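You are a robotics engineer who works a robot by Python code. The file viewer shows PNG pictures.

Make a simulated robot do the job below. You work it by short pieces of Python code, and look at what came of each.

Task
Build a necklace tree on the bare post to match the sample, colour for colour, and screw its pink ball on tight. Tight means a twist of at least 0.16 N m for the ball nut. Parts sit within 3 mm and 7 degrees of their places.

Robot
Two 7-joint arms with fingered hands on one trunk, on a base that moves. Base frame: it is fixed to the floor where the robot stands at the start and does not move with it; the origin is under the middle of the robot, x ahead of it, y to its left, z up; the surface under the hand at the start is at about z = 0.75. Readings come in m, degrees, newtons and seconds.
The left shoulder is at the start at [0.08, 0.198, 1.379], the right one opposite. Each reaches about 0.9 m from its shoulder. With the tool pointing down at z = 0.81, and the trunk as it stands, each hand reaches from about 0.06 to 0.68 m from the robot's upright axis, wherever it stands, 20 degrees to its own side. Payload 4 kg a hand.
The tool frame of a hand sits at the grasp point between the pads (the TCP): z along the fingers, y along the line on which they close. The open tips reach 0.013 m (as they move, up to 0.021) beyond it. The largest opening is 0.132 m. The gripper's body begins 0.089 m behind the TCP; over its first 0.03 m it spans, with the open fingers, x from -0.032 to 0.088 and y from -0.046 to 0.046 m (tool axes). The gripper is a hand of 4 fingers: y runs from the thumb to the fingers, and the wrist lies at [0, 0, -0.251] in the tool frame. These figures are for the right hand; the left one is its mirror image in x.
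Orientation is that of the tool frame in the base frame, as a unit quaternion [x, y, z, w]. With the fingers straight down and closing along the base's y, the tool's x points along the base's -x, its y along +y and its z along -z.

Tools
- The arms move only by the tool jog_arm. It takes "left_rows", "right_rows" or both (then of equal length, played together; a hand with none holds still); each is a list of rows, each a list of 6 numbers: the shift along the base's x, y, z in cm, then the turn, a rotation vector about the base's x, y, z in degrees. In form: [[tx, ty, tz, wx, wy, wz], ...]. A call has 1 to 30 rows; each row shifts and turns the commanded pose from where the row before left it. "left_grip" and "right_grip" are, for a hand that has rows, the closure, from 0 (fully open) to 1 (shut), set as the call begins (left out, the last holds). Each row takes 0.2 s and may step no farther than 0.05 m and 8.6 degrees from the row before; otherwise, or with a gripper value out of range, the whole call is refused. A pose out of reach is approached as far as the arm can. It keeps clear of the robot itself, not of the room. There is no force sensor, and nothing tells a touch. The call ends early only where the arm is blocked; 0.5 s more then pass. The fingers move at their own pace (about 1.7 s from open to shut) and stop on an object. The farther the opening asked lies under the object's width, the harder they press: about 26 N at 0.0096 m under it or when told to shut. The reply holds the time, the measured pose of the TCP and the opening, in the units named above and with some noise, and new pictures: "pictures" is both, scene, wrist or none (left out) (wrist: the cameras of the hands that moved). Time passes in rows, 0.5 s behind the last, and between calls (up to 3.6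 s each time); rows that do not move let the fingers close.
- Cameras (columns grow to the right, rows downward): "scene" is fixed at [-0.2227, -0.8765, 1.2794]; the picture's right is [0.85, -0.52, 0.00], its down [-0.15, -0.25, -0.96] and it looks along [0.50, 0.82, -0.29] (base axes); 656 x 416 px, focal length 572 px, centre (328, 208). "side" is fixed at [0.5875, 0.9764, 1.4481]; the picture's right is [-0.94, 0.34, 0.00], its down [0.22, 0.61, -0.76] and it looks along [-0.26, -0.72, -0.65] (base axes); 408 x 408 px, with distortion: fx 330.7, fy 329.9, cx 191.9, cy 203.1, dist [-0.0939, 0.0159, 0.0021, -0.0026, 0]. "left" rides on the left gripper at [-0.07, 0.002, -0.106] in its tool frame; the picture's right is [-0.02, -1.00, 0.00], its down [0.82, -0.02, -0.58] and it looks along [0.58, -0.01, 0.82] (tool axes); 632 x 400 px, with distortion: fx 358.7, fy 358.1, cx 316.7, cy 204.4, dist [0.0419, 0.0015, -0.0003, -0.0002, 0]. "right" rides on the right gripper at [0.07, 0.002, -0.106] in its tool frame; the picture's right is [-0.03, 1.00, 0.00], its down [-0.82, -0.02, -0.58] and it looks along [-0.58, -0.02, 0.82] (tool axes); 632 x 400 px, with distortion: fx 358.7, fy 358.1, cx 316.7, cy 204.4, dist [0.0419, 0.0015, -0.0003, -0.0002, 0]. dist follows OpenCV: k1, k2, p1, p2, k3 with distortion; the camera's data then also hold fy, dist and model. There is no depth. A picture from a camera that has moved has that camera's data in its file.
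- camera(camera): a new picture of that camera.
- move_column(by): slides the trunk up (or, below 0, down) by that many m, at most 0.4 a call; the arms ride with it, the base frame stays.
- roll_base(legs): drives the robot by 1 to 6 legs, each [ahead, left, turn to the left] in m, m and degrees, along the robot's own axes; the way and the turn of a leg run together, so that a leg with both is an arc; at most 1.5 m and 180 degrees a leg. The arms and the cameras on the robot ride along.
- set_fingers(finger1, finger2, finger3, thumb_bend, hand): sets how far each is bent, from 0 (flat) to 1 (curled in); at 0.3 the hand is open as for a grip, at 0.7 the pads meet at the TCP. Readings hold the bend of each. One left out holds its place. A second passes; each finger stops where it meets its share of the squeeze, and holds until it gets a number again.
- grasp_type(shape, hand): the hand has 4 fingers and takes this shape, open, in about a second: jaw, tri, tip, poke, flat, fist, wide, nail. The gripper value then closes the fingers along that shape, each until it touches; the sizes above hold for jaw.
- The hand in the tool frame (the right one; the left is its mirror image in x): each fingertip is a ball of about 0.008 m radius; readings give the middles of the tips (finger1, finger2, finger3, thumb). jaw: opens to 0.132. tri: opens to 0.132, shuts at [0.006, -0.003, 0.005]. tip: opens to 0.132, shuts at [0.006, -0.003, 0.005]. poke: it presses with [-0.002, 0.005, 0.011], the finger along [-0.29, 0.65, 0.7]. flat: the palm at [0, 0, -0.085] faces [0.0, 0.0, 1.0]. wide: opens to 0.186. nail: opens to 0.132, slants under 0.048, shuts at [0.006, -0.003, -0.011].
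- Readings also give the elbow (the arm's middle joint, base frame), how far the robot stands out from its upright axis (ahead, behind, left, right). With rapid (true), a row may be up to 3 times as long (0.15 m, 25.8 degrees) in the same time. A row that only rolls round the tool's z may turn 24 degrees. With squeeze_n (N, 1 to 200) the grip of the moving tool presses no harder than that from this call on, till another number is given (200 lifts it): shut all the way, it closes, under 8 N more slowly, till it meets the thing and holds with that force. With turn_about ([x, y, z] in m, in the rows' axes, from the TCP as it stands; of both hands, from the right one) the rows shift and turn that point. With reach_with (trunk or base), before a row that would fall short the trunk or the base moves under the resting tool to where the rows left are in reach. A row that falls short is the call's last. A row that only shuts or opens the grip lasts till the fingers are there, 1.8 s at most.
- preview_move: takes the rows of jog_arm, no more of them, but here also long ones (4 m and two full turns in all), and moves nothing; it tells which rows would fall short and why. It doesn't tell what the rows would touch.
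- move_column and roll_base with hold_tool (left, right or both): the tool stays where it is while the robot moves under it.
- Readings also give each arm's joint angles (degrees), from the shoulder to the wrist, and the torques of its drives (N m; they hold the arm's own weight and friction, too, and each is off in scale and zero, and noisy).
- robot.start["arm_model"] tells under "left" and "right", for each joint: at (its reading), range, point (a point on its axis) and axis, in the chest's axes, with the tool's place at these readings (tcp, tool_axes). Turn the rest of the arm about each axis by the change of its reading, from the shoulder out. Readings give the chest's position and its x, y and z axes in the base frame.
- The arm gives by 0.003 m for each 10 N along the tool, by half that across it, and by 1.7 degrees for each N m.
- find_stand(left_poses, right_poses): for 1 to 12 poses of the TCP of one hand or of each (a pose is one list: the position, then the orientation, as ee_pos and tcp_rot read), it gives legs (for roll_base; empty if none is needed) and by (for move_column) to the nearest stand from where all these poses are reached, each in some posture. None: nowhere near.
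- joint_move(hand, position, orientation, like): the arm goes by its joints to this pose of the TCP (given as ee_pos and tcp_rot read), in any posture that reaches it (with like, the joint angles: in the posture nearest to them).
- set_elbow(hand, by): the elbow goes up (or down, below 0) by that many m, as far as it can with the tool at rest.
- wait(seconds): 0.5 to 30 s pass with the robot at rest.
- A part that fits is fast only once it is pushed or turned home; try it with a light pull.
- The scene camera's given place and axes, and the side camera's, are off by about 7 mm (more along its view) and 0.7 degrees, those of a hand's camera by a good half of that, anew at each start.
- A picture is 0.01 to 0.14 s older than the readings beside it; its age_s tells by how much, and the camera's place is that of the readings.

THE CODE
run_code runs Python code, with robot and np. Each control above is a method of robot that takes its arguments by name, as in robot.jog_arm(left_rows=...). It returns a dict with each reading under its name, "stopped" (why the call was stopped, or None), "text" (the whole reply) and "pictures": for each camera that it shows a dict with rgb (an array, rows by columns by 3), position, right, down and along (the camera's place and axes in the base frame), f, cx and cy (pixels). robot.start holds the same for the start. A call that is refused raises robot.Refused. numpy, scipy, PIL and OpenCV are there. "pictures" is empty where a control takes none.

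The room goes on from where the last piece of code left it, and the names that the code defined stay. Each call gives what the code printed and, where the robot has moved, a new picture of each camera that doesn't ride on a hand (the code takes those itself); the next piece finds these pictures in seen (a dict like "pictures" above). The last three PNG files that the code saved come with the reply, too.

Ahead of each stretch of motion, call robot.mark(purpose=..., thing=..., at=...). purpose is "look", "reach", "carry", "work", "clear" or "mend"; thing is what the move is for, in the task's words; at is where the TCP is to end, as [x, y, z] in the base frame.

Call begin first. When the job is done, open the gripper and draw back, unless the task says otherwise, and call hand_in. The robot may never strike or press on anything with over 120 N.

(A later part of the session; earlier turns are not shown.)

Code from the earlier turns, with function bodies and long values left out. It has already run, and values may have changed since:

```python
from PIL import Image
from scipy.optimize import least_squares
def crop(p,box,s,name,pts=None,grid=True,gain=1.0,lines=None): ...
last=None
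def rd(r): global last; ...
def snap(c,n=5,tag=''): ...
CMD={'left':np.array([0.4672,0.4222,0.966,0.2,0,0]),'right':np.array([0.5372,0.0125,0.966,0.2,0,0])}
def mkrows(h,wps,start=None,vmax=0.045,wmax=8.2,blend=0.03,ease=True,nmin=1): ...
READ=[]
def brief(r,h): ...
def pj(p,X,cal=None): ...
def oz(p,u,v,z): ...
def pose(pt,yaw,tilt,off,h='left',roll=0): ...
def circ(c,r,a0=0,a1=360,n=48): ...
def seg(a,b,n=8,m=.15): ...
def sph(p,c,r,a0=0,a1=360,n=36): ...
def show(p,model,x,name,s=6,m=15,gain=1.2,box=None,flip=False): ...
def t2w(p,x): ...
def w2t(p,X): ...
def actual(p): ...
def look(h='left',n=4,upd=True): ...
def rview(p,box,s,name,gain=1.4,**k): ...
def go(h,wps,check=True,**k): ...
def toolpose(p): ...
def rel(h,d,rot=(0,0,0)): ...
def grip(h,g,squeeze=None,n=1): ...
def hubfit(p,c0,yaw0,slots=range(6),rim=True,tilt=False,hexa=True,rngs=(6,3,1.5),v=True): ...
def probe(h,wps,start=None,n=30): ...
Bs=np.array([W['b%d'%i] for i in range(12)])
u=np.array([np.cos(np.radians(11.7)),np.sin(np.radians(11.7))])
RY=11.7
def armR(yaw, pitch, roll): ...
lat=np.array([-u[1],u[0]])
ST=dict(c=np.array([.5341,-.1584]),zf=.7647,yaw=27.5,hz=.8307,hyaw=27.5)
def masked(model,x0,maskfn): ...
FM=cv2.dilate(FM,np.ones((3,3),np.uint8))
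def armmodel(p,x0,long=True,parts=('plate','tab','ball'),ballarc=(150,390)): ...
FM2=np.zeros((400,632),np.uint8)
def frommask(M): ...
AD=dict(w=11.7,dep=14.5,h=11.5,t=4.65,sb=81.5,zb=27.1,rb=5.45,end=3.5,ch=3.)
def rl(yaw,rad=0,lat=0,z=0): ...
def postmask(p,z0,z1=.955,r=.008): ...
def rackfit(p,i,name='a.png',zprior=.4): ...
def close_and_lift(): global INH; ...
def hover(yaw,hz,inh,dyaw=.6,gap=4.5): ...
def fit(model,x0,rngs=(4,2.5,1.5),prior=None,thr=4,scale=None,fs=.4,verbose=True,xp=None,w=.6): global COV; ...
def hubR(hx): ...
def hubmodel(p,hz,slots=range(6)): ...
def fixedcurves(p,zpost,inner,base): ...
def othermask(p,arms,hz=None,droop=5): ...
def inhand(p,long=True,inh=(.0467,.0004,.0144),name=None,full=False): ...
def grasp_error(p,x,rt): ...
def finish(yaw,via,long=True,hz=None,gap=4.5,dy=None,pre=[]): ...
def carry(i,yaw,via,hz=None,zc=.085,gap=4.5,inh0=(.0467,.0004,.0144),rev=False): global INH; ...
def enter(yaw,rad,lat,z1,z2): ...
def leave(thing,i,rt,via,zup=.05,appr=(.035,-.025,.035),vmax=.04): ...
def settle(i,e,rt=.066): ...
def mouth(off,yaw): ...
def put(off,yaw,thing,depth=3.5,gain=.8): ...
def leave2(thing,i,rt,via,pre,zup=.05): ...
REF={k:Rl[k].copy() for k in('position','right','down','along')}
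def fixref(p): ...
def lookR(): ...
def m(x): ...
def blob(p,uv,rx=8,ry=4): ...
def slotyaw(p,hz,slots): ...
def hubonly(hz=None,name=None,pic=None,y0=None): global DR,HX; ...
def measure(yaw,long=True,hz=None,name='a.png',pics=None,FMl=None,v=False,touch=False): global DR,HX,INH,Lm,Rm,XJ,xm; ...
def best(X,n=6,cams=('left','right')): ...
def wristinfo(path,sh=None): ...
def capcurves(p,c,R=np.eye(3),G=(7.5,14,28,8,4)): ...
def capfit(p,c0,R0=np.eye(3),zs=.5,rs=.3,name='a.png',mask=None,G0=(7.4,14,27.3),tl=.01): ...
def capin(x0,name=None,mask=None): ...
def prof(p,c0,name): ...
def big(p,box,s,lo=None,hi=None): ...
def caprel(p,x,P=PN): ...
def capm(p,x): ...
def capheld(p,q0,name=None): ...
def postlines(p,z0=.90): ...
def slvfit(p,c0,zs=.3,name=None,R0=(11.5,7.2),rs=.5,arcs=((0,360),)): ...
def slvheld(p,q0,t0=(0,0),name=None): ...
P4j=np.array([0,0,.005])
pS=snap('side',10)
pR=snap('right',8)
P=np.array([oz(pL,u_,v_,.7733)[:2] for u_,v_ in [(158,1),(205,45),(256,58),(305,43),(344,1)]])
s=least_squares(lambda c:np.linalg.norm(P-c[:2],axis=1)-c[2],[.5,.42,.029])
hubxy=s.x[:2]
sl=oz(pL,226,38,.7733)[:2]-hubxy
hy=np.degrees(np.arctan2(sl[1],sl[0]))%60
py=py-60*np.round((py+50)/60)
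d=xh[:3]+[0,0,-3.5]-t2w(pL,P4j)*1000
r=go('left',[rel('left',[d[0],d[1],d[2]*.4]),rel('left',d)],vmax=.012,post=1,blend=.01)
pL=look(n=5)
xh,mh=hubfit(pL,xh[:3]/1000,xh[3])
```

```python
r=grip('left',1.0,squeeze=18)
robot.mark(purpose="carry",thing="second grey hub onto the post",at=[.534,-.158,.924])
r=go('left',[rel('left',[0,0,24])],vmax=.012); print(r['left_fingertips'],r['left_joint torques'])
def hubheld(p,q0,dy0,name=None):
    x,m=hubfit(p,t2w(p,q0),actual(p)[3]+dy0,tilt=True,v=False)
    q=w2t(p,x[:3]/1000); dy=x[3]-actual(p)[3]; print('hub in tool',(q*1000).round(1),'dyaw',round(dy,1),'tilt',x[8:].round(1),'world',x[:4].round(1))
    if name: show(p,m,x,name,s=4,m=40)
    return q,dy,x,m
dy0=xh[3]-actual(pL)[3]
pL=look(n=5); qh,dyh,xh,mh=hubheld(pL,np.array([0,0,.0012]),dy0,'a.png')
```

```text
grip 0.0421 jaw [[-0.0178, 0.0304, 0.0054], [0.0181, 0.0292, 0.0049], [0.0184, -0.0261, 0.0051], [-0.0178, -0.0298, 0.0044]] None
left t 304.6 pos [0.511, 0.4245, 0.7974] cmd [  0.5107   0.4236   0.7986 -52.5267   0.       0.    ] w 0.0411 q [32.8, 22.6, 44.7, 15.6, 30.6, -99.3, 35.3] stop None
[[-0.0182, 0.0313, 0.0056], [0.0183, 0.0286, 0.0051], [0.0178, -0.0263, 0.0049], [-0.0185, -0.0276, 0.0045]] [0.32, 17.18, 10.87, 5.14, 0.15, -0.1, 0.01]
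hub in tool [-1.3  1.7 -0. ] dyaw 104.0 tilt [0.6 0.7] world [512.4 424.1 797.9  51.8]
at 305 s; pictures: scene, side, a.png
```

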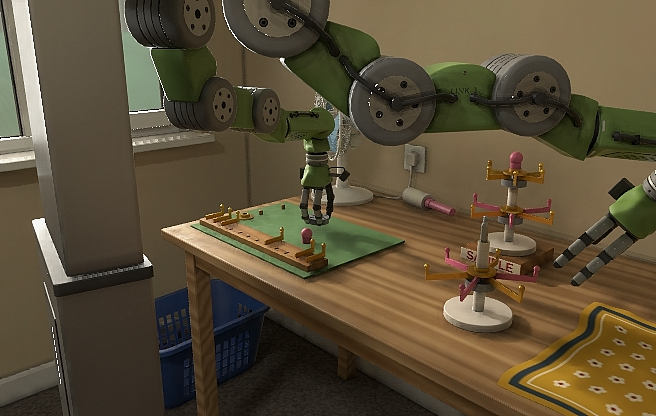

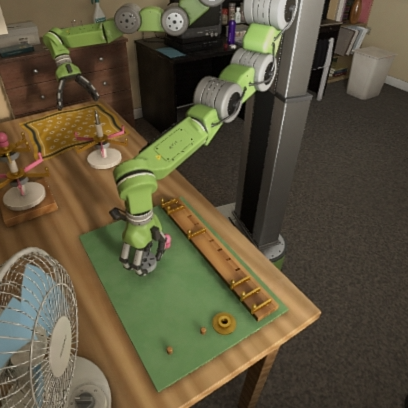

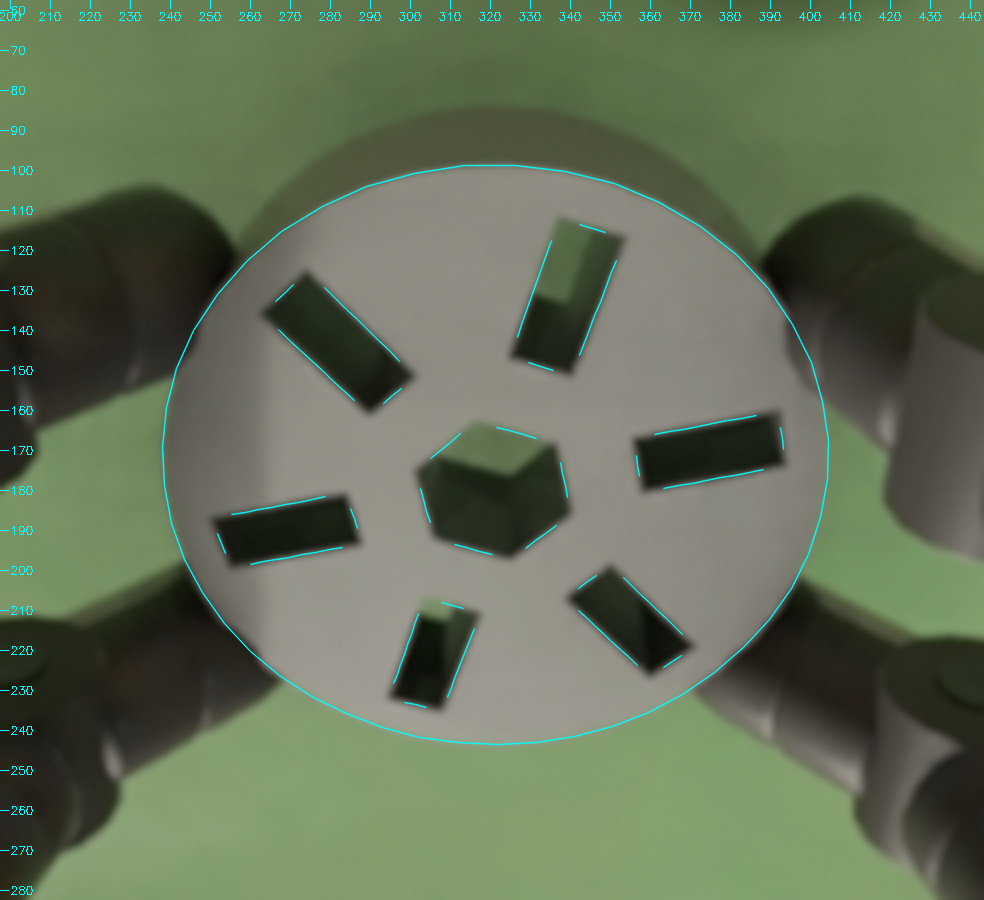

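```python
hy=87.5-dyh
hv=pose([*ST['c'],.9554+.016+.008],hy,0,qh)
wps=[rel('left',[5,-10,50]),[.54,.15,.95,-35,0,0],[.54,-.07,1.005,hy-3,0,0],hv+[0,0,.02,0,0,0],hv]
print(hv,probe('left',wps+[hv-[0,0,.06,0,0,0]]))
r=go('left',wps,vmax=.04,blend=.05,post=1); print(r['left_joint torques'])
pL=look(n=6); pR=snap('right',6)
qh,dyh,xh,mh=hubheld(pL,qh,dyh)
a=crop(pL,(220,20,430,250),4,None,gain=1.3,lines=postlines(pL)+[pj(pL,c[1]) for c in mh(xh)]+[pj(pL,circ([*ST['c'],.8566+.05],.0111)),pj(pL,circ([*ST['c'],.848],.027))])
uv=pj(pR,[*ST['c'],.96])[0].astype(int)
b=rview(pR,(uv[0]-55,uv[1]-60,uv[0]+55,uv[1]+55),8,None,lines=postlines(pR)+[pj(pR,circ(xh[:3]/1000-[0,0,.016],.029))])
Image.fromarray(np.hstack([a,b])).save('a.png')
```

```text
[  0.5324  -0.1597   0.9794 -16.5153   0.       0.    ] (17, 'every row is in reach')
left t 308.9 pos [0.5339, -0.1608, 0.9794] cmd [  0.5324  -0.1597   0.9794 -16.5153   0.       0.    ] w 0.0414 q [-32.3, 30.4, 66.3, 2.4, 42.2, -122.7, 148.1] stop None
[0.17, 18.07, 11.18, 6.26, -0.01, 0.0, 0.01]
hub in tool [-1.4  1.5  0. ] dyaw 103.8 tilt [0.4 1. ] world [ 534.9 -160.6  980.3   87.3]
at 309 s; pictures: scene, side, a.png
```

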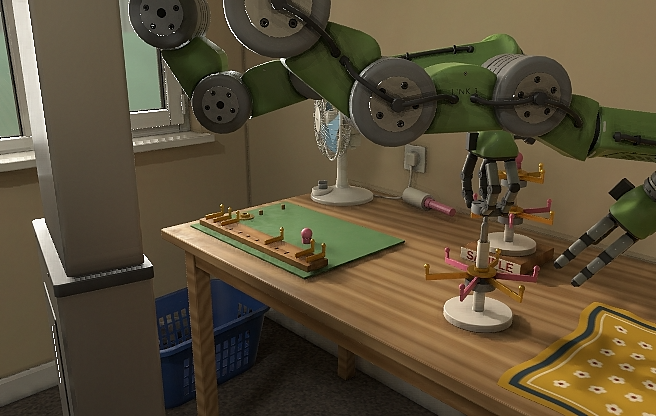

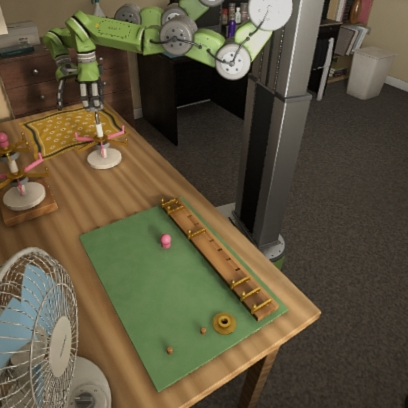

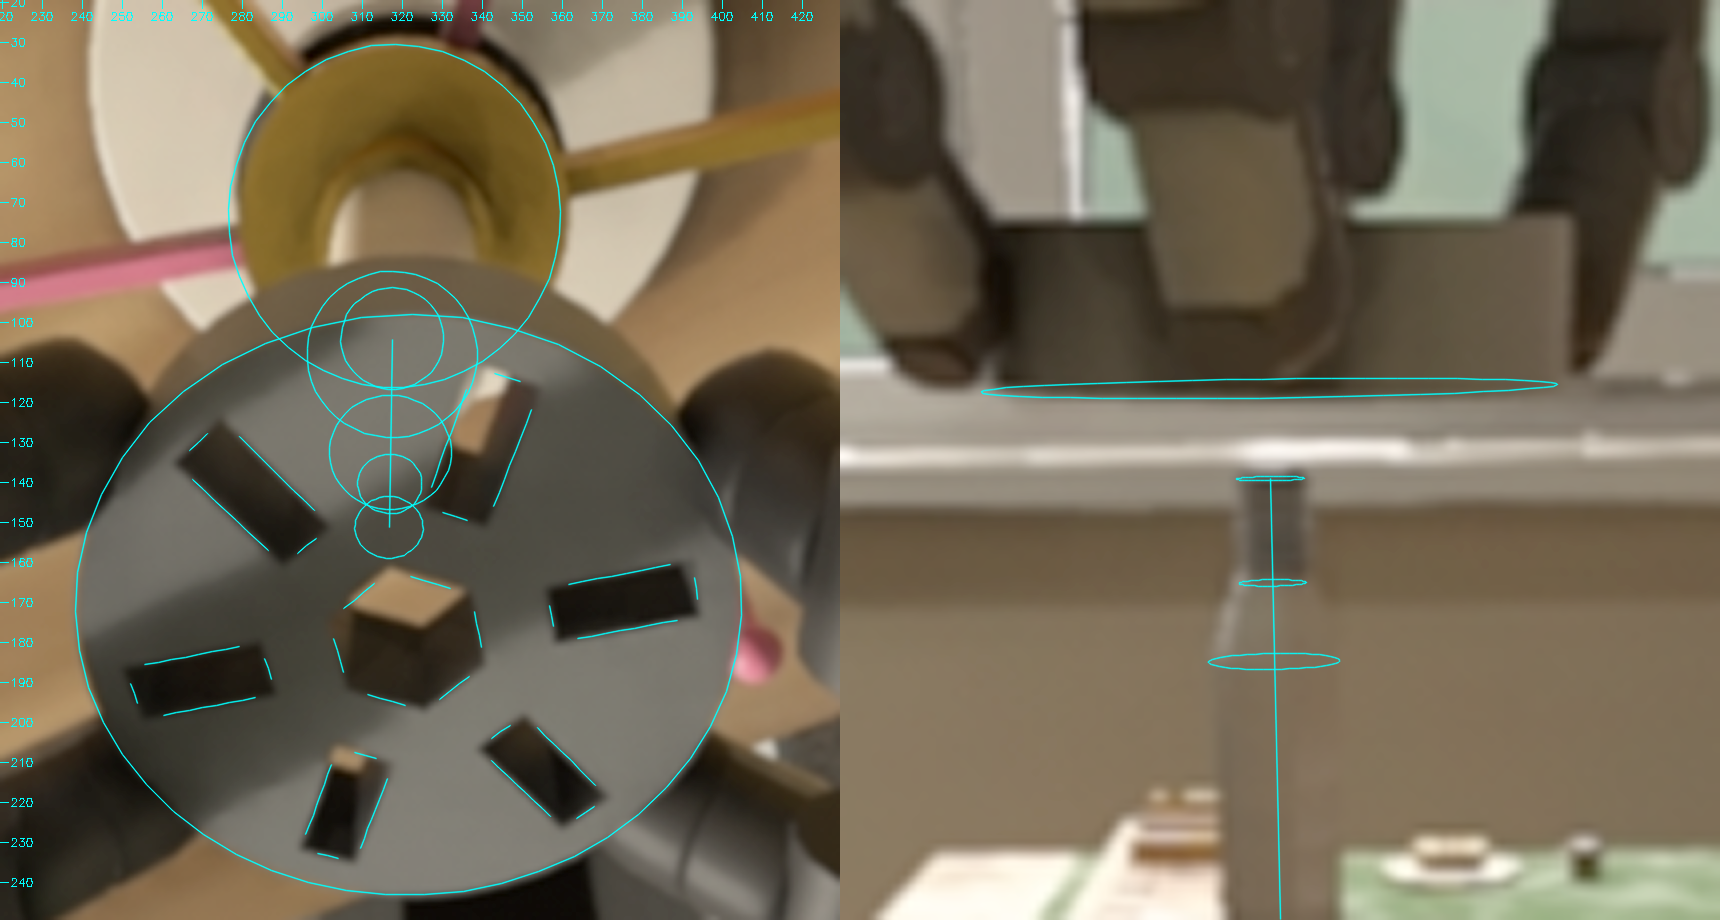

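```python
r=go('left',[rel('left',[-1.2,.6,-7]),rel('left',[-1.2,.6,-22])],vmax=.005,blend=.002); print(r['left_joint torques'])
pL=look(n=5); pR=snap('right',4)
qh,dyh,xh,mh=hubheld(pL,qh,dyh)
a=crop(pL,(280,135,366,221),10,None,gain=1.6,lines=[pj(pL,circ([*xh[:2]/1000,.9558],.003))]+[pj(pL,c[1]) for c in mh(xh)])
uv=pj(pR,[*ST['c'],.945])[0].astype(int)
b=rview(pR,(uv[0]-54,uv[1]-54,uv[0]+54,uv[1]+53),8,None)
Image.fromarray(np.hstack([a[:856],b])).save('a.png')
```

```text
left t 311.3 pos [0.5311, -0.158, 0.9576] cmd [  0.5312  -0.1591   0.9574 -16.5153   0.       0.    ] w 0.041 q [-32.2, 27.3, 65.3, 5.8, 41.7, -121.7, 147.4] stop None
[0.14, 18.09, 10.8, 5.47, 0.01, -0.08, 0.02]
hub in tool [-1.4  1.5  0.1] dyaw 103.8 tilt [0.5 0.6] world [ 532.7 -157.6  957.3   87.3]
at 311 s; pictures: scene, side, a.png
```

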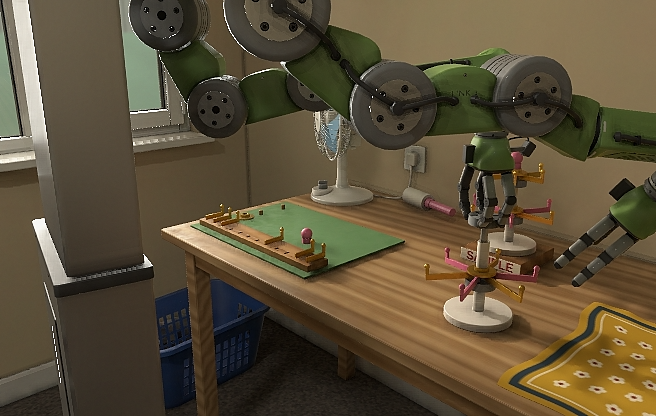

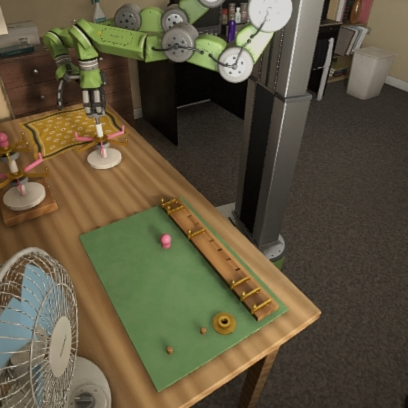

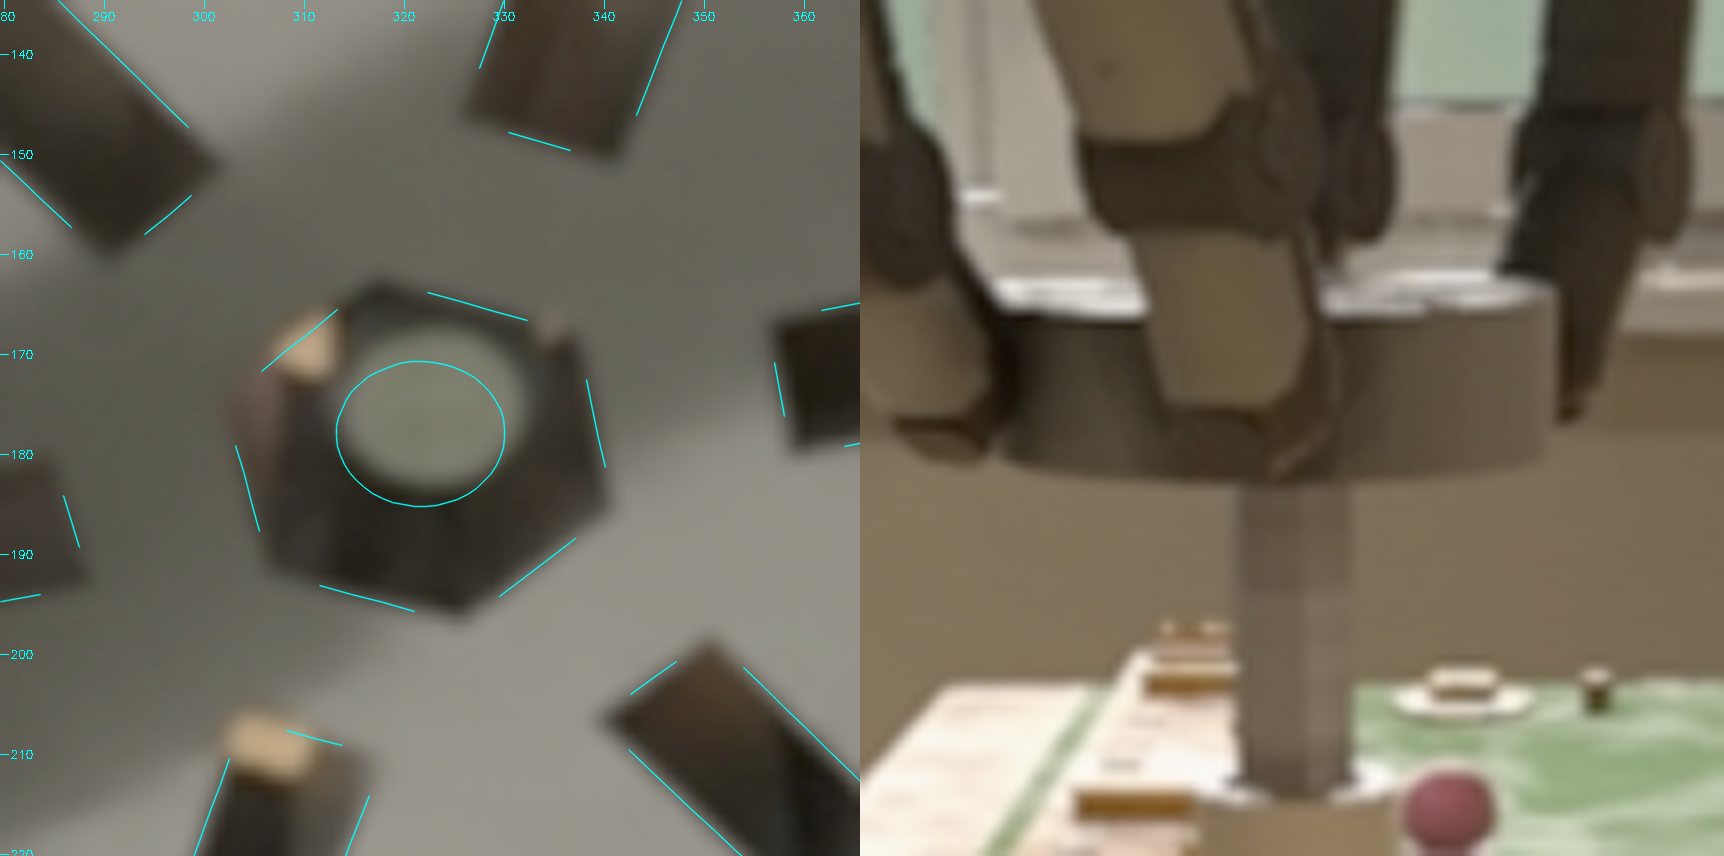

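```python
d=rl(hy,.9,-.2)
r=go('left',[rel('left',[d[0],d[1],-2]),rel('left',[d[0],d[1],-13])],vmax=.0025,blend=.001); print(r['left_joint torques'])
pL=look(n=5); pR=snap('right',4)
qh2,dyh2,xh,mh=hubheld(pL,qh,dyh)
a=crop(pL,(280,145,366,231),10,None,gain=1.6,lines=[pj(pL,c[1]) for c in mh(xh)])
uv=pj(pR,[*ST['c'],.935])[0].astype(int)
b=rview(pR,(uv[0]-54,uv[1]-54,uv[0]+54,uv[1]+53),8,None)
Image.fromarray(np.hstack([a[:856],b])).save('a.png')
```

```text
left t 313.2 pos [0.5326, -0.1582, 0.9434] cmd [  0.532   -0.1595   0.9444 -16.5153   0.       0.    ] w 0.0415 q [-32.2, 26.5, 59.6, 14.0, 43.2, -124.3, 148.9] stop None
[-0.01, 16.57, 11.18, 5.56, -0.01, -0.17, 0.04]
hub in tool [-1.4  1.5  0.1] dyaw 103.7 tilt [0.5 0.7] world [ 533.8 -158.4  944.3   87.2]
at 313 s; pictures: scene, side, a.png
```

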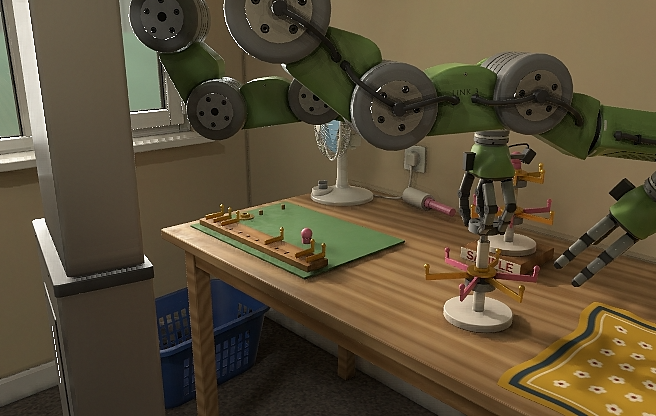

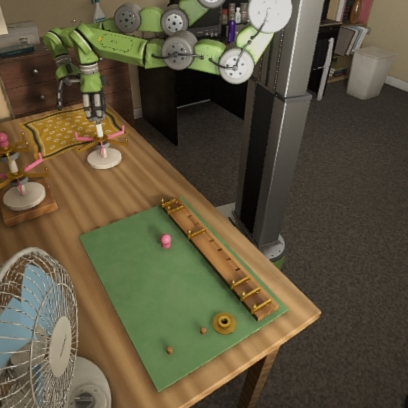

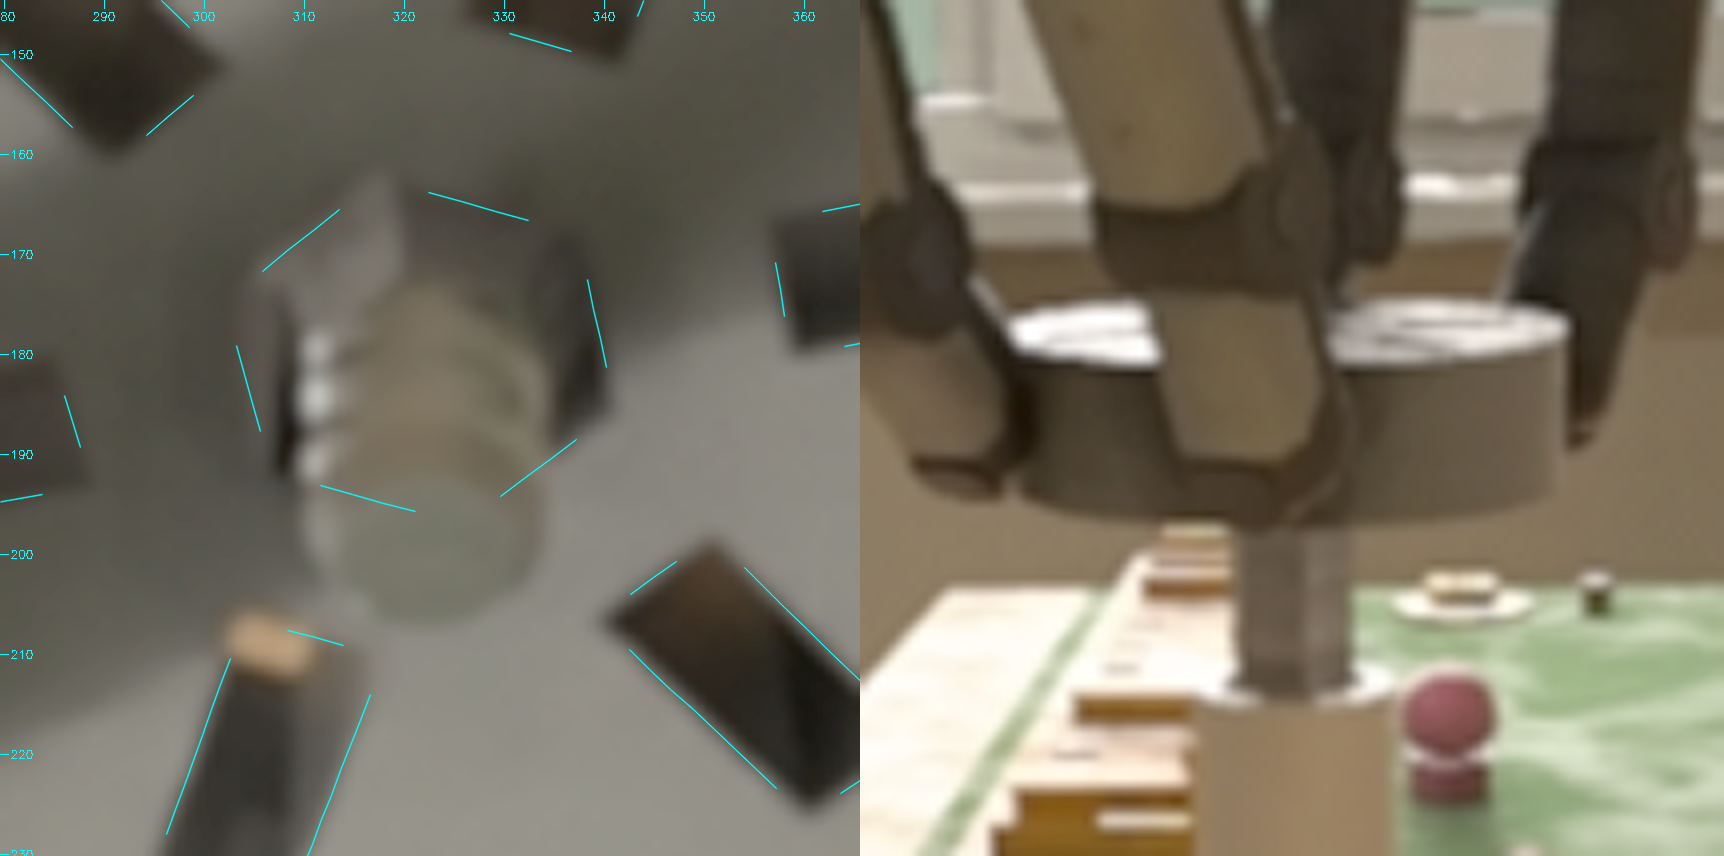

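```python
r=go('left',[rel('left',[0,0,-20.5])],vmax=.005); print(r['left_joint torques'])
pL=look(n=5); pR=snap('right',4)
qh2,dyh2,xh,mh=hubheld(pL,qh,dyh)
uv=pj(pR,[*ST['c'],.915])[0].astype(int)
rview(pR,(uv[0]-60,uv[1]-80,uv[0]+60,uv[1]+54),6,'a.png')
Image.fromarray((np.dstack([FM,FM2,FM*0])*255).astype(np.uint8)).save('b.png')
```

```text
left t 314.9 pos [0.5316, -0.1591, 0.9231] cmd [  0.532   -0.1595   0.9239 -16.5153   0.       0.    ] w 0.0415 q [-32.2, 25.9, 57.2, 15.0, 41.4, -121.3, 147.1] stop None
[0.03, 16.28, 11.26, 5.46, 0.12, -0.16, 0.02]
hub in tool [-1.4  1.5  0.1] dyaw 103.8 tilt [0.4 0.6] world [ 533.5 -157.3  924.3   87.3]
at 315 s; pictures: scene, side, a.png, b.png
```

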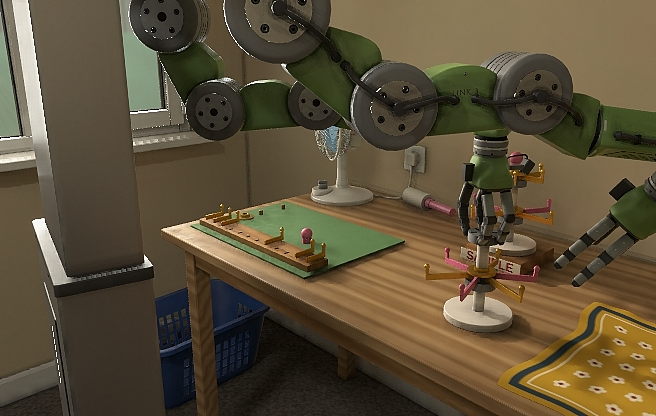

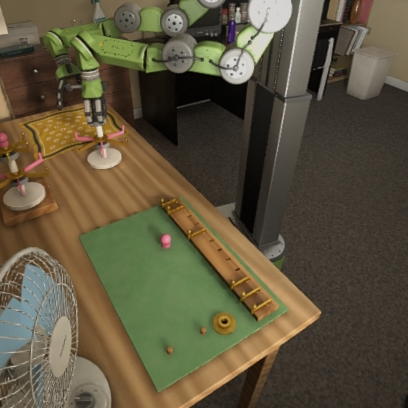

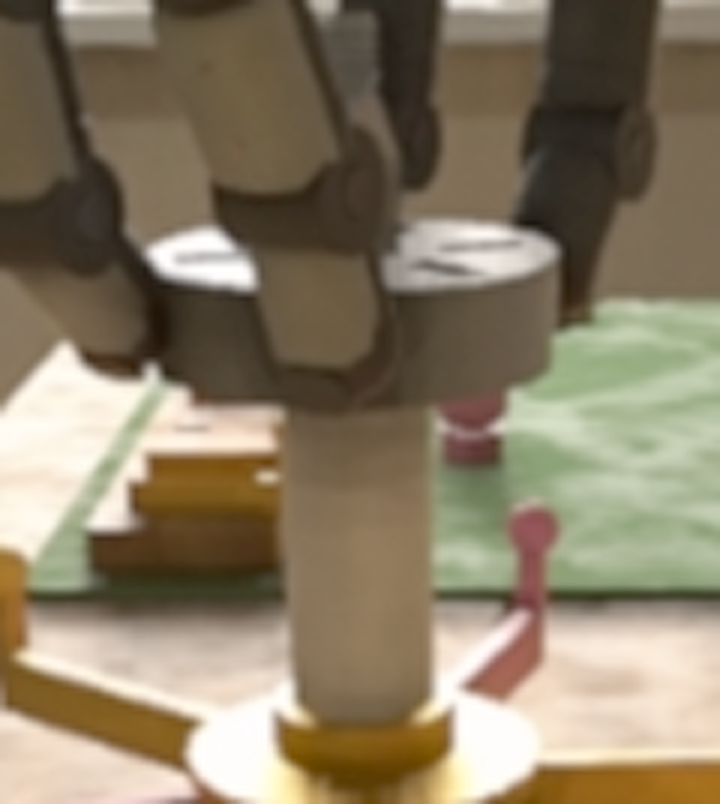

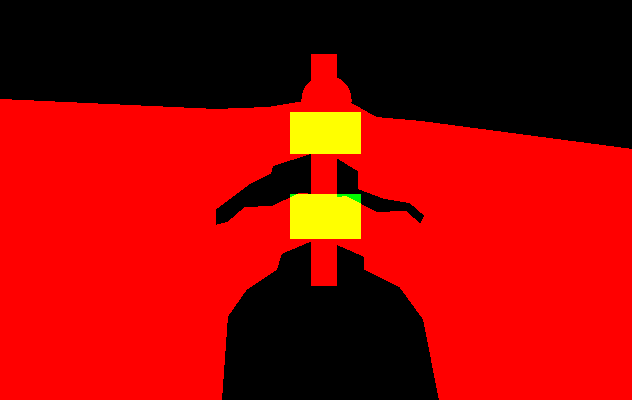

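```python
c=CMD['left'].copy()
robot.mark(purpose="clear",thing="second grey hub",at=[float(v) for v in c[:3]+[0,0,.06]])
grip('left',.55)
r=go('left',[c+[0,0,.055,0,0,0]],vmax=.02)
pL=look(n=6)
xh,mh=hubfit(pL,[*ST['c'],.9232],27.3,tilt=True,hexa=False); show(pL,mh,xh,'a.png',s=4,m=40)
def rackpose2(i,z,rt,rev): return np.r_[Bs[i,:2]-u*(.0673-rt),z,RY-180*rev,0,0]
hv=rackpose2(1,.828,.034,1)
wps=[[.545,.0,.985,-45,0,0],[.49,.33,.92,-105,0,0],[.36,.56,.85,-160,0,0],hv]
rows,path=mkrows('left',wps,vmax=.042,blend=.05); print(len(rows)); print(wristinfo(path)[::3])
print(probe('left',wps+[rackpose2(1,.79,.034,1),rackpose2(0,.83,.048,1),rackpose2(0,.79,.048,1)]))
print(probe('right',[CMD['right']+[0,0,.09,0,0,0]]))
```

```text
grip 0.0599 jaw [[-0.018, 0.0379, 0.0055], [0.018, 0.0365, 0.0048], [0.0182, -0.038, 0.0049], [-0.0183, -0.0378, 0.0051]] None
left t 317.5 pos [0.5321, -0.1585, 0.977] cmd [  0.532   -0.1595   0.9789 -16.5153   0.       0.    ] w 0.0599 q [-32.2, 28.4, 64.1, 10.1, 45.7, -128.3, 151.4] stop None
fit [ 534.19 -157.77  921.01   26.69   29.04   12.47    5.5    12.25    0.      0.03] 
 sd [0.15 0.05 0.4  0.11 0.06 0.09 0.06 0.2  0.35 0.35] n 165 med 0.11 inl 0.97
22
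[[  0.552 -31.698   0.074   0.557]
 [  0.514 -21.519   0.07    0.518]
 [  0.477  -8.122   0.08    0.484]
 [  0.455   6.452   0.103   0.467]
 [  0.464  21.429   0.127   0.481]
 [  0.473  35.668   0.156   0.498]
 [  0.499  48.895   0.186   0.532]
 [  0.518  61.577   0.219   0.562]]
(23, 'every row is in reach')
(3, 'every row is in reach')
at 317 s; pictures: scene, side, a.png
```

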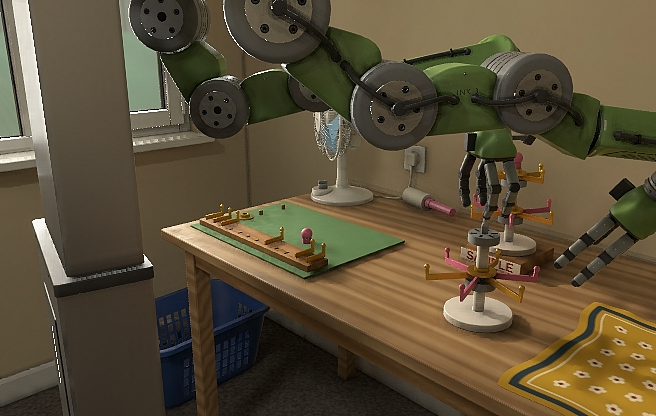

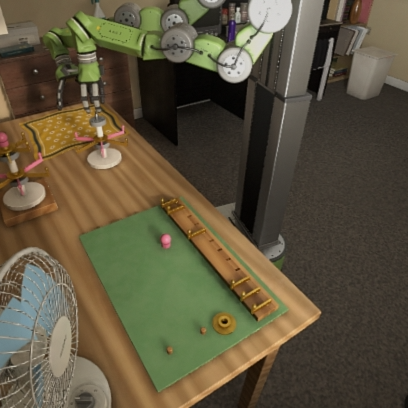

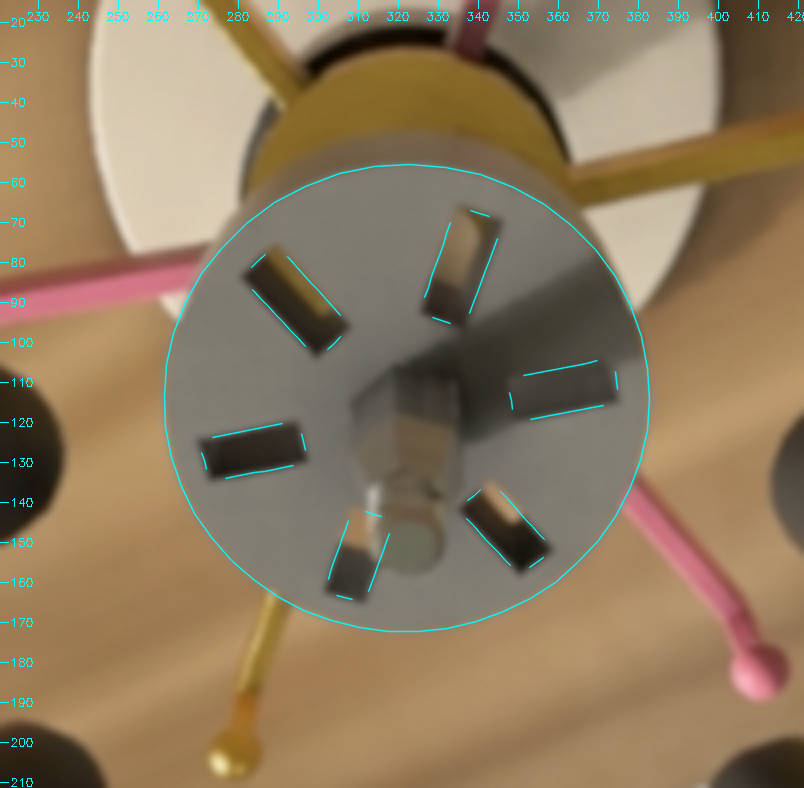

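```python
HZ2=.9225
def goboth(wl,wr,grip=None,post=1,**k):
    rl_,pl=mkrows('left',wl,**k); n=len(rl_)
    rr,pr=mkrows('right',wr,vmax=.012,wmax=3); rr=rr+[[0.]*6]*(n-len(rr)); assert len(rr)==n and n+post<=30
    rl_=rl_+[[0.]*6]*post; rr=rr+[[0.]*6]*post
    t=robot.preview_move(left_rows=rl_,right_rows=rr)['text']; assert 'every row is in reach' in t,t
    a={'left_rows':rl_,'right_rows':rr}
    if grip is not None: a['left_grip']=grip
    r=rd(robot.jog_arm(**a)); CMD['left']=pl[-1].copy(); CMD['right']=pr[-1].copy(); brief(r,'left'); brief(r,'right')
    READ.append(('left',CMD['left'].copy(),{k:v for k,v in r.items() if k!='pictures'}))
    if r['stopped']:
        print(r['text']); CMD['left']=actual(snap('left',1)); CMD['right']=actual(snap('right',1)); raise RuntimeError('stopped')
    return r
robot.mark(purpose="reach",thing="short gold arm",at=[float(v) for v in rackpose2(1,.79,.034,1)[:3]])
r=goboth(wps,[CMD['right']+[0,0,.09,0,0,0]],grip=.865,vmax=.042,blend=.05)
pL=look(n=5); x=rackfit(pL,1,name=None)
def graspe(p,x,rt,rev):
    R=armR(x[3],0,0); want=x[:3]+R@[rt*1000-19,.5 if rev else -.5,AD['h']+5.0]
    return want-toolpose(p)[0]*1000
e=graspe(pL,x,.034,1); print('to grasp',e.round(2),'yaw',x[3]-180-actual(pL)[3])
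ml=armmodel(pL,x,False,parts=('plate','ball'),ballarc=(0,360))
crop(pL,(170,60,480,330),4,'a.png',gain=1.2,lines=[pj(pL,c[1]) for c in ml(x)])
pR=snap('right',8); rview(pR,(200,120,420,300),5,'b.png',lines=[pj(pR,c[1]) for c in hubmodel(pR,HZ2)([0,0,0,26.7,0,0])])
```

```text
left t 323.1 pos [0.2915, 0.5975, 0.8282] cmd [   0.2915    0.595     0.828  -168.3       0.        0.    ] w 0.0182 q [63.4, 20.1, 28.8, 51.3, 43.7, -124.6, -97.8] stop None
right t 323.1 pos [0.5837, -0.3398, 1.0175] cmd [  0.5857  -0.3417   1.0146 105.     -35.       0.    ] w 0.1318 q [21.7, 48.9, 44.3, 0.9, 148.5, 149.9, -90.8] stop None
fit [279.   590.6  774.36  11.25  -0.01   0.02] 
 sd [0.34 0.08 0.39 0.13 0.1  0.1 ] n 107 med 0.48 inl 0.54
to grasp [  0.92  -2.82 -38.1 ] yaw -0.8612364245555284
at 323 s; pictures: scene, side, a.png, b.png
```

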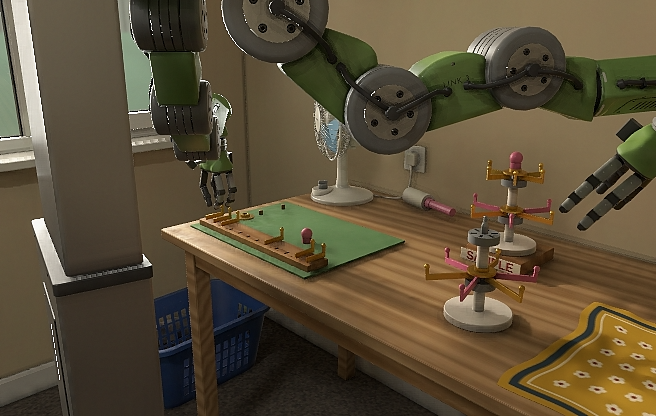

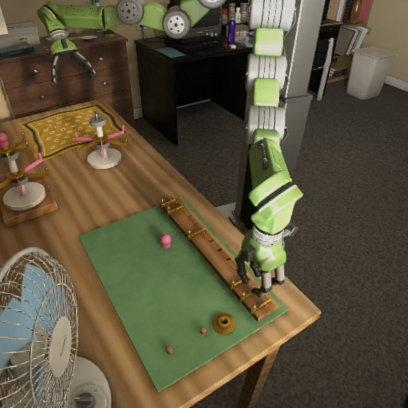

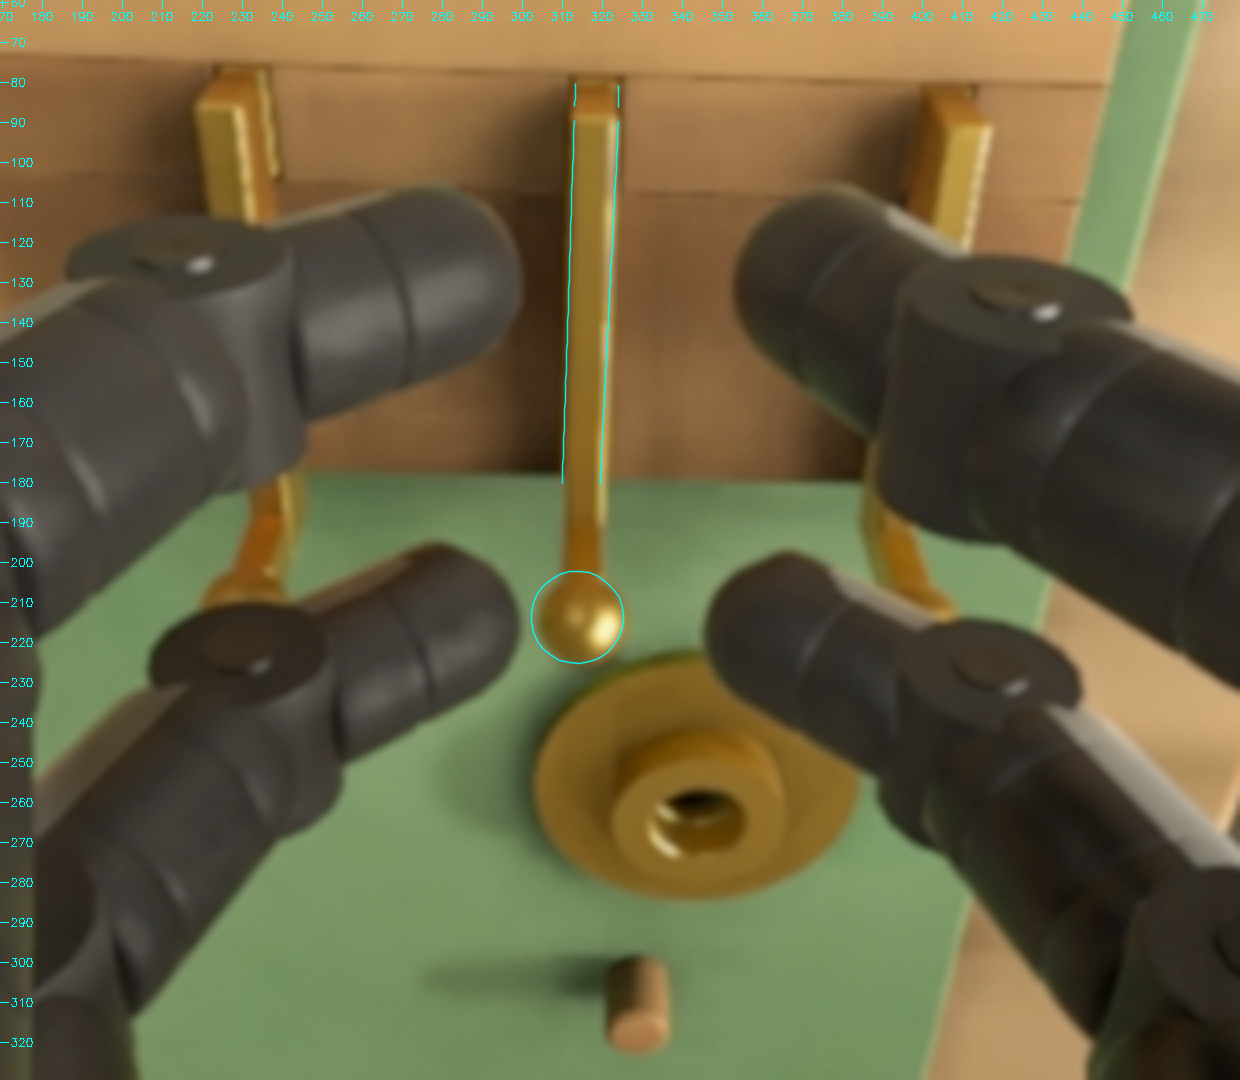

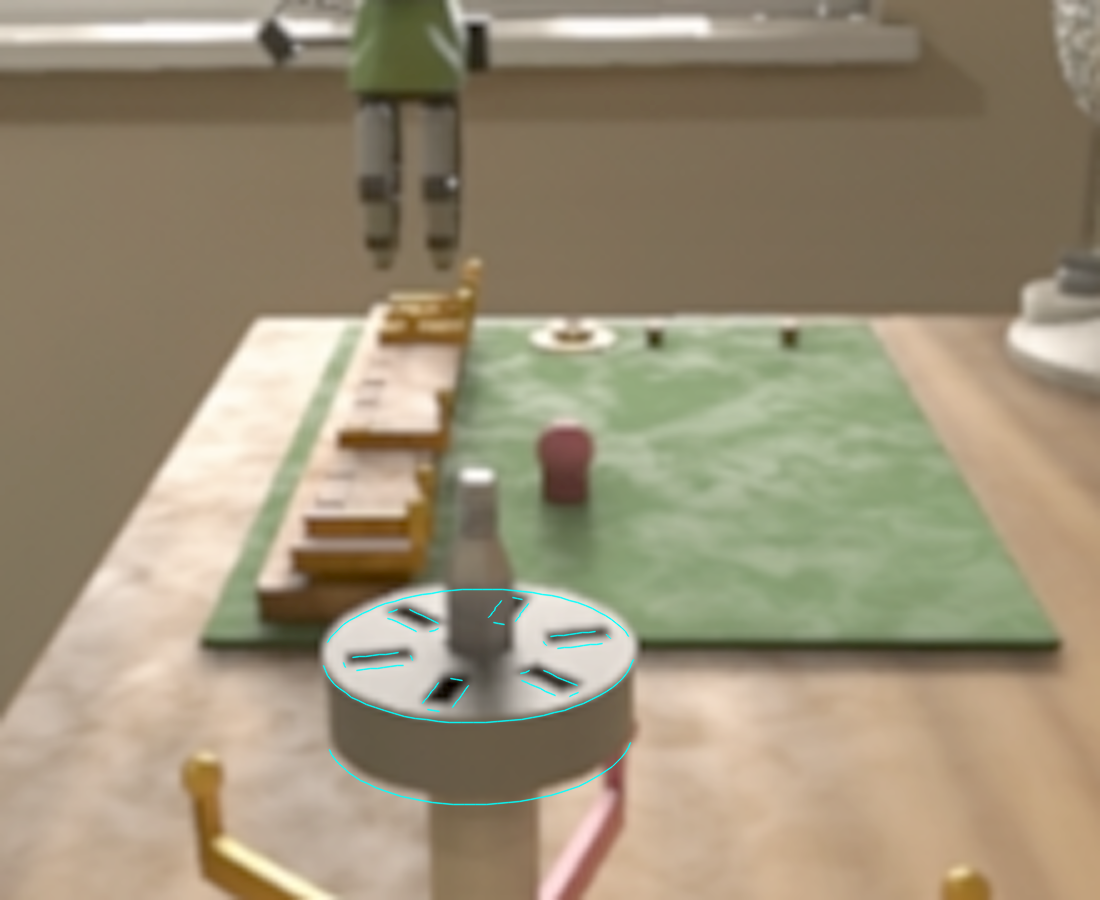

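```python
SB=48.5
def shortm(p,rev,arc=(0,360),sbfree=False):
    """top face, inner end and ball of a short arm, seen from above; x=origin(mm),yaw,pitch,roll"""
    def m(x):
        sb=x[6] if sbfree else SB; R=armR(*x[3:6]); T=lambda q:(np.array(q)@R.T+x[:3])/1000; t=AD['t']/2; h=AD['h']; w=AD['w']/2
        cs=[seg(T([-w,s*t,h]),T([sb-5,s*t,h]),30,.02) for s in(1,-1)]+[seg(T([-w,-t,h]),T([-w,t,h]),6,.2)]
        if not rev: cs+=[seg(T([sb+AD['end'],-t,0]),T([sb+AD['end'],t,0]),5,.25)]
        return [(p,C) for C in cs]+[(p,sph(p,T([sb,0,AD['zb']]),AD['rb']/1000,*arc,n=36))]
    return m
m=shortm(pL,1,sbfree=True)
x7=fit(m,np.r_[x,SB],rngs=(4,2.5,1.5),prior=[3,3,.4,1.5,.1,.1,3],thr=3); show(pL,m,x7,'a.png',s=6,m=30)
print(graspe(pL,x7,.034,1).round(2),x7[3]-180-actual(pL)[3])
# right camera reference
ps=[snap('right',4) for k in range(1)]
pR=snap('right',10); REF={k:pR[k].copy() for k in REF}; print(REF.keys())
hR=hubmodel(pR,HZ2); Mp=postmask(pR,HZ2); H0=np.r_[0,0,0,26.7,0,0]; pR['d']=np.zeros(6)
mm_=masked(hR,H0,frommask(Mp))
def mR(x): pR['d']=x[:6].copy(); return mm_(x[6:])+fixedcurves(pR,(HZ2+.002,.936),False,False)
xr=fit(mR,np.r_[np.zeros(6),H0],rngs=(3,2,1.5),prior=[.15,.15,.15,2,2,2,.2,.2,.3,2,.7,.7],thr=3); show(pR,mR,xr,'b.png',s=10,flip=True)
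```

```text
fit [279.17 590.61 774.29  11.49  -0.01   0.01  48.61] 
 sd [0.15 0.07 0.39 0.15 0.1  0.1  0.25] n 94 med 0.46 inl 0.56
[  1.08  -2.75 -38.17] -0.625199774069614
dict_keys(['position', 'right', 'down', 'along'])
fit [ 0.09  0.04 -0.02  0.22 -0.41 -0.96 -0.24 -0.07  0.01 26.85  0.47  0.07] 
 sd [0.13 0.14 0.15 0.8  0.83 0.86 0.12 0.19 0.3  0.42 0.24 0.24] n 248 med 0.16 inl 0.96
at 323 s; pictures: a.png, b.png
```

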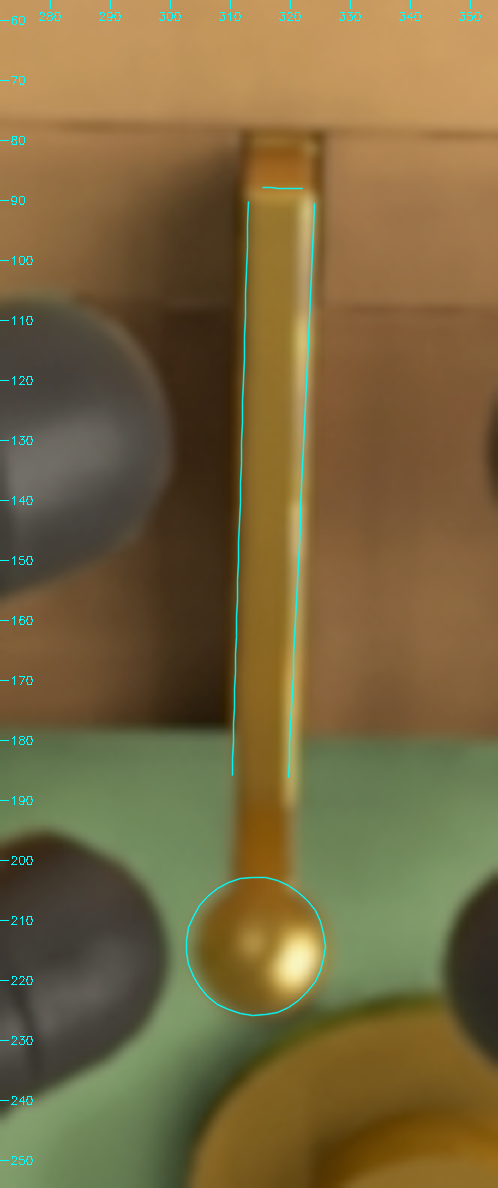

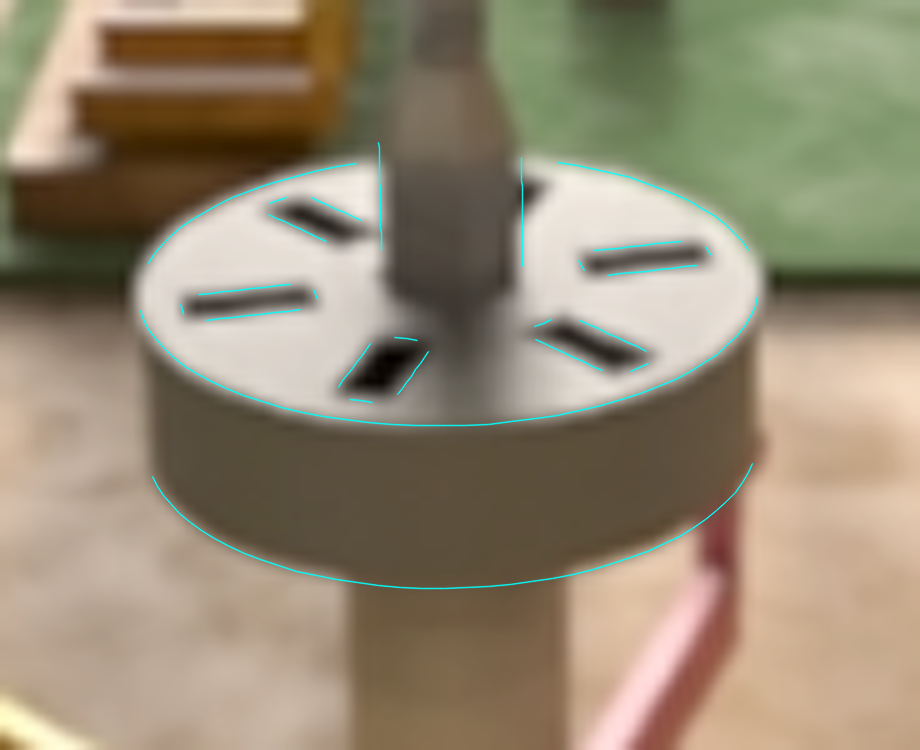

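```python
DR0=xr[:6].copy(); HX=xr[6:].copy(); ST['hz1']=ST['hz']; ST['hz']=HZ2; SB=48.6
def rackfit2(p,i,rev,zp=.4,name='a.png',x0=None,mask=None):
    m=shortm(p,rev)
    if x0 is None:
        x0=np.r_[(Bs[i,:2]-u*SB/1000)*1000,774.2,11.6,0,0]
        b=fit(lambda x:[(p,sph(p,np.r_[x,801.3]/1000,AD['rb']/1000))],Bs[i,:2]*1000,rngs=(9,5,3),prior=[3,3],fs=1.,verbose=False); x0[:2]+=b-Bs[i,:2]*1000
    x0=x0.copy(); x0[2]=774.2
    x=fit(m,x0,rngs=(5,2.5,1.5),prior=[2,2,zp,1.5,.1,.1],thr=3)
    if name: show(p,m,x,name,s=4,m=70)
    return x
def rep_e(p,x,rt,rev):
    e=graspe(p,x,rt,rev); print('grasp err rad,lat,z',np.round([e[:2]@u,e[:2]@lat,e[2]],2),'yaw',round(x[3]-180*rev-actual(p)[3],2)); return e
d=graspe(pL,x7,.034,1); d[:2]-=.3*u
r=go('left',[rel('left',[d[0],d[1],-14],[-.5,0,0]),rel('left',[d[0],d[1],-23],[-.5,0,0])],vmax=.01,post=1,blend=.005)
pL=look(n=4); x=rackfit2(pL,1,1,zp=.7,x0=x7[:6]); e=rep_e(pL,x,.034,1)
```

```text
left t 324.2 pos [0.2926, 0.5936, 0.8042] cmd [   0.2923    0.5922    0.805  -168.8       0.        0.    ] w 0.0182 q [63.2, 20.5, 25.7, 50.7, 40.9, -119.8, -101.0] stop None
fit [279.98 589.11 773.48  12.19  -0.03  -0.03] 
 sd [0.16 0.07 0.28 0.12 0.1  0.1 ] n 87 med 0.36 inl 0.63
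grasp err rad,lat,z [  2.06   0.17 -15.04] yaw 0.62
at 324 s; pictures: scene, side, a.png
```

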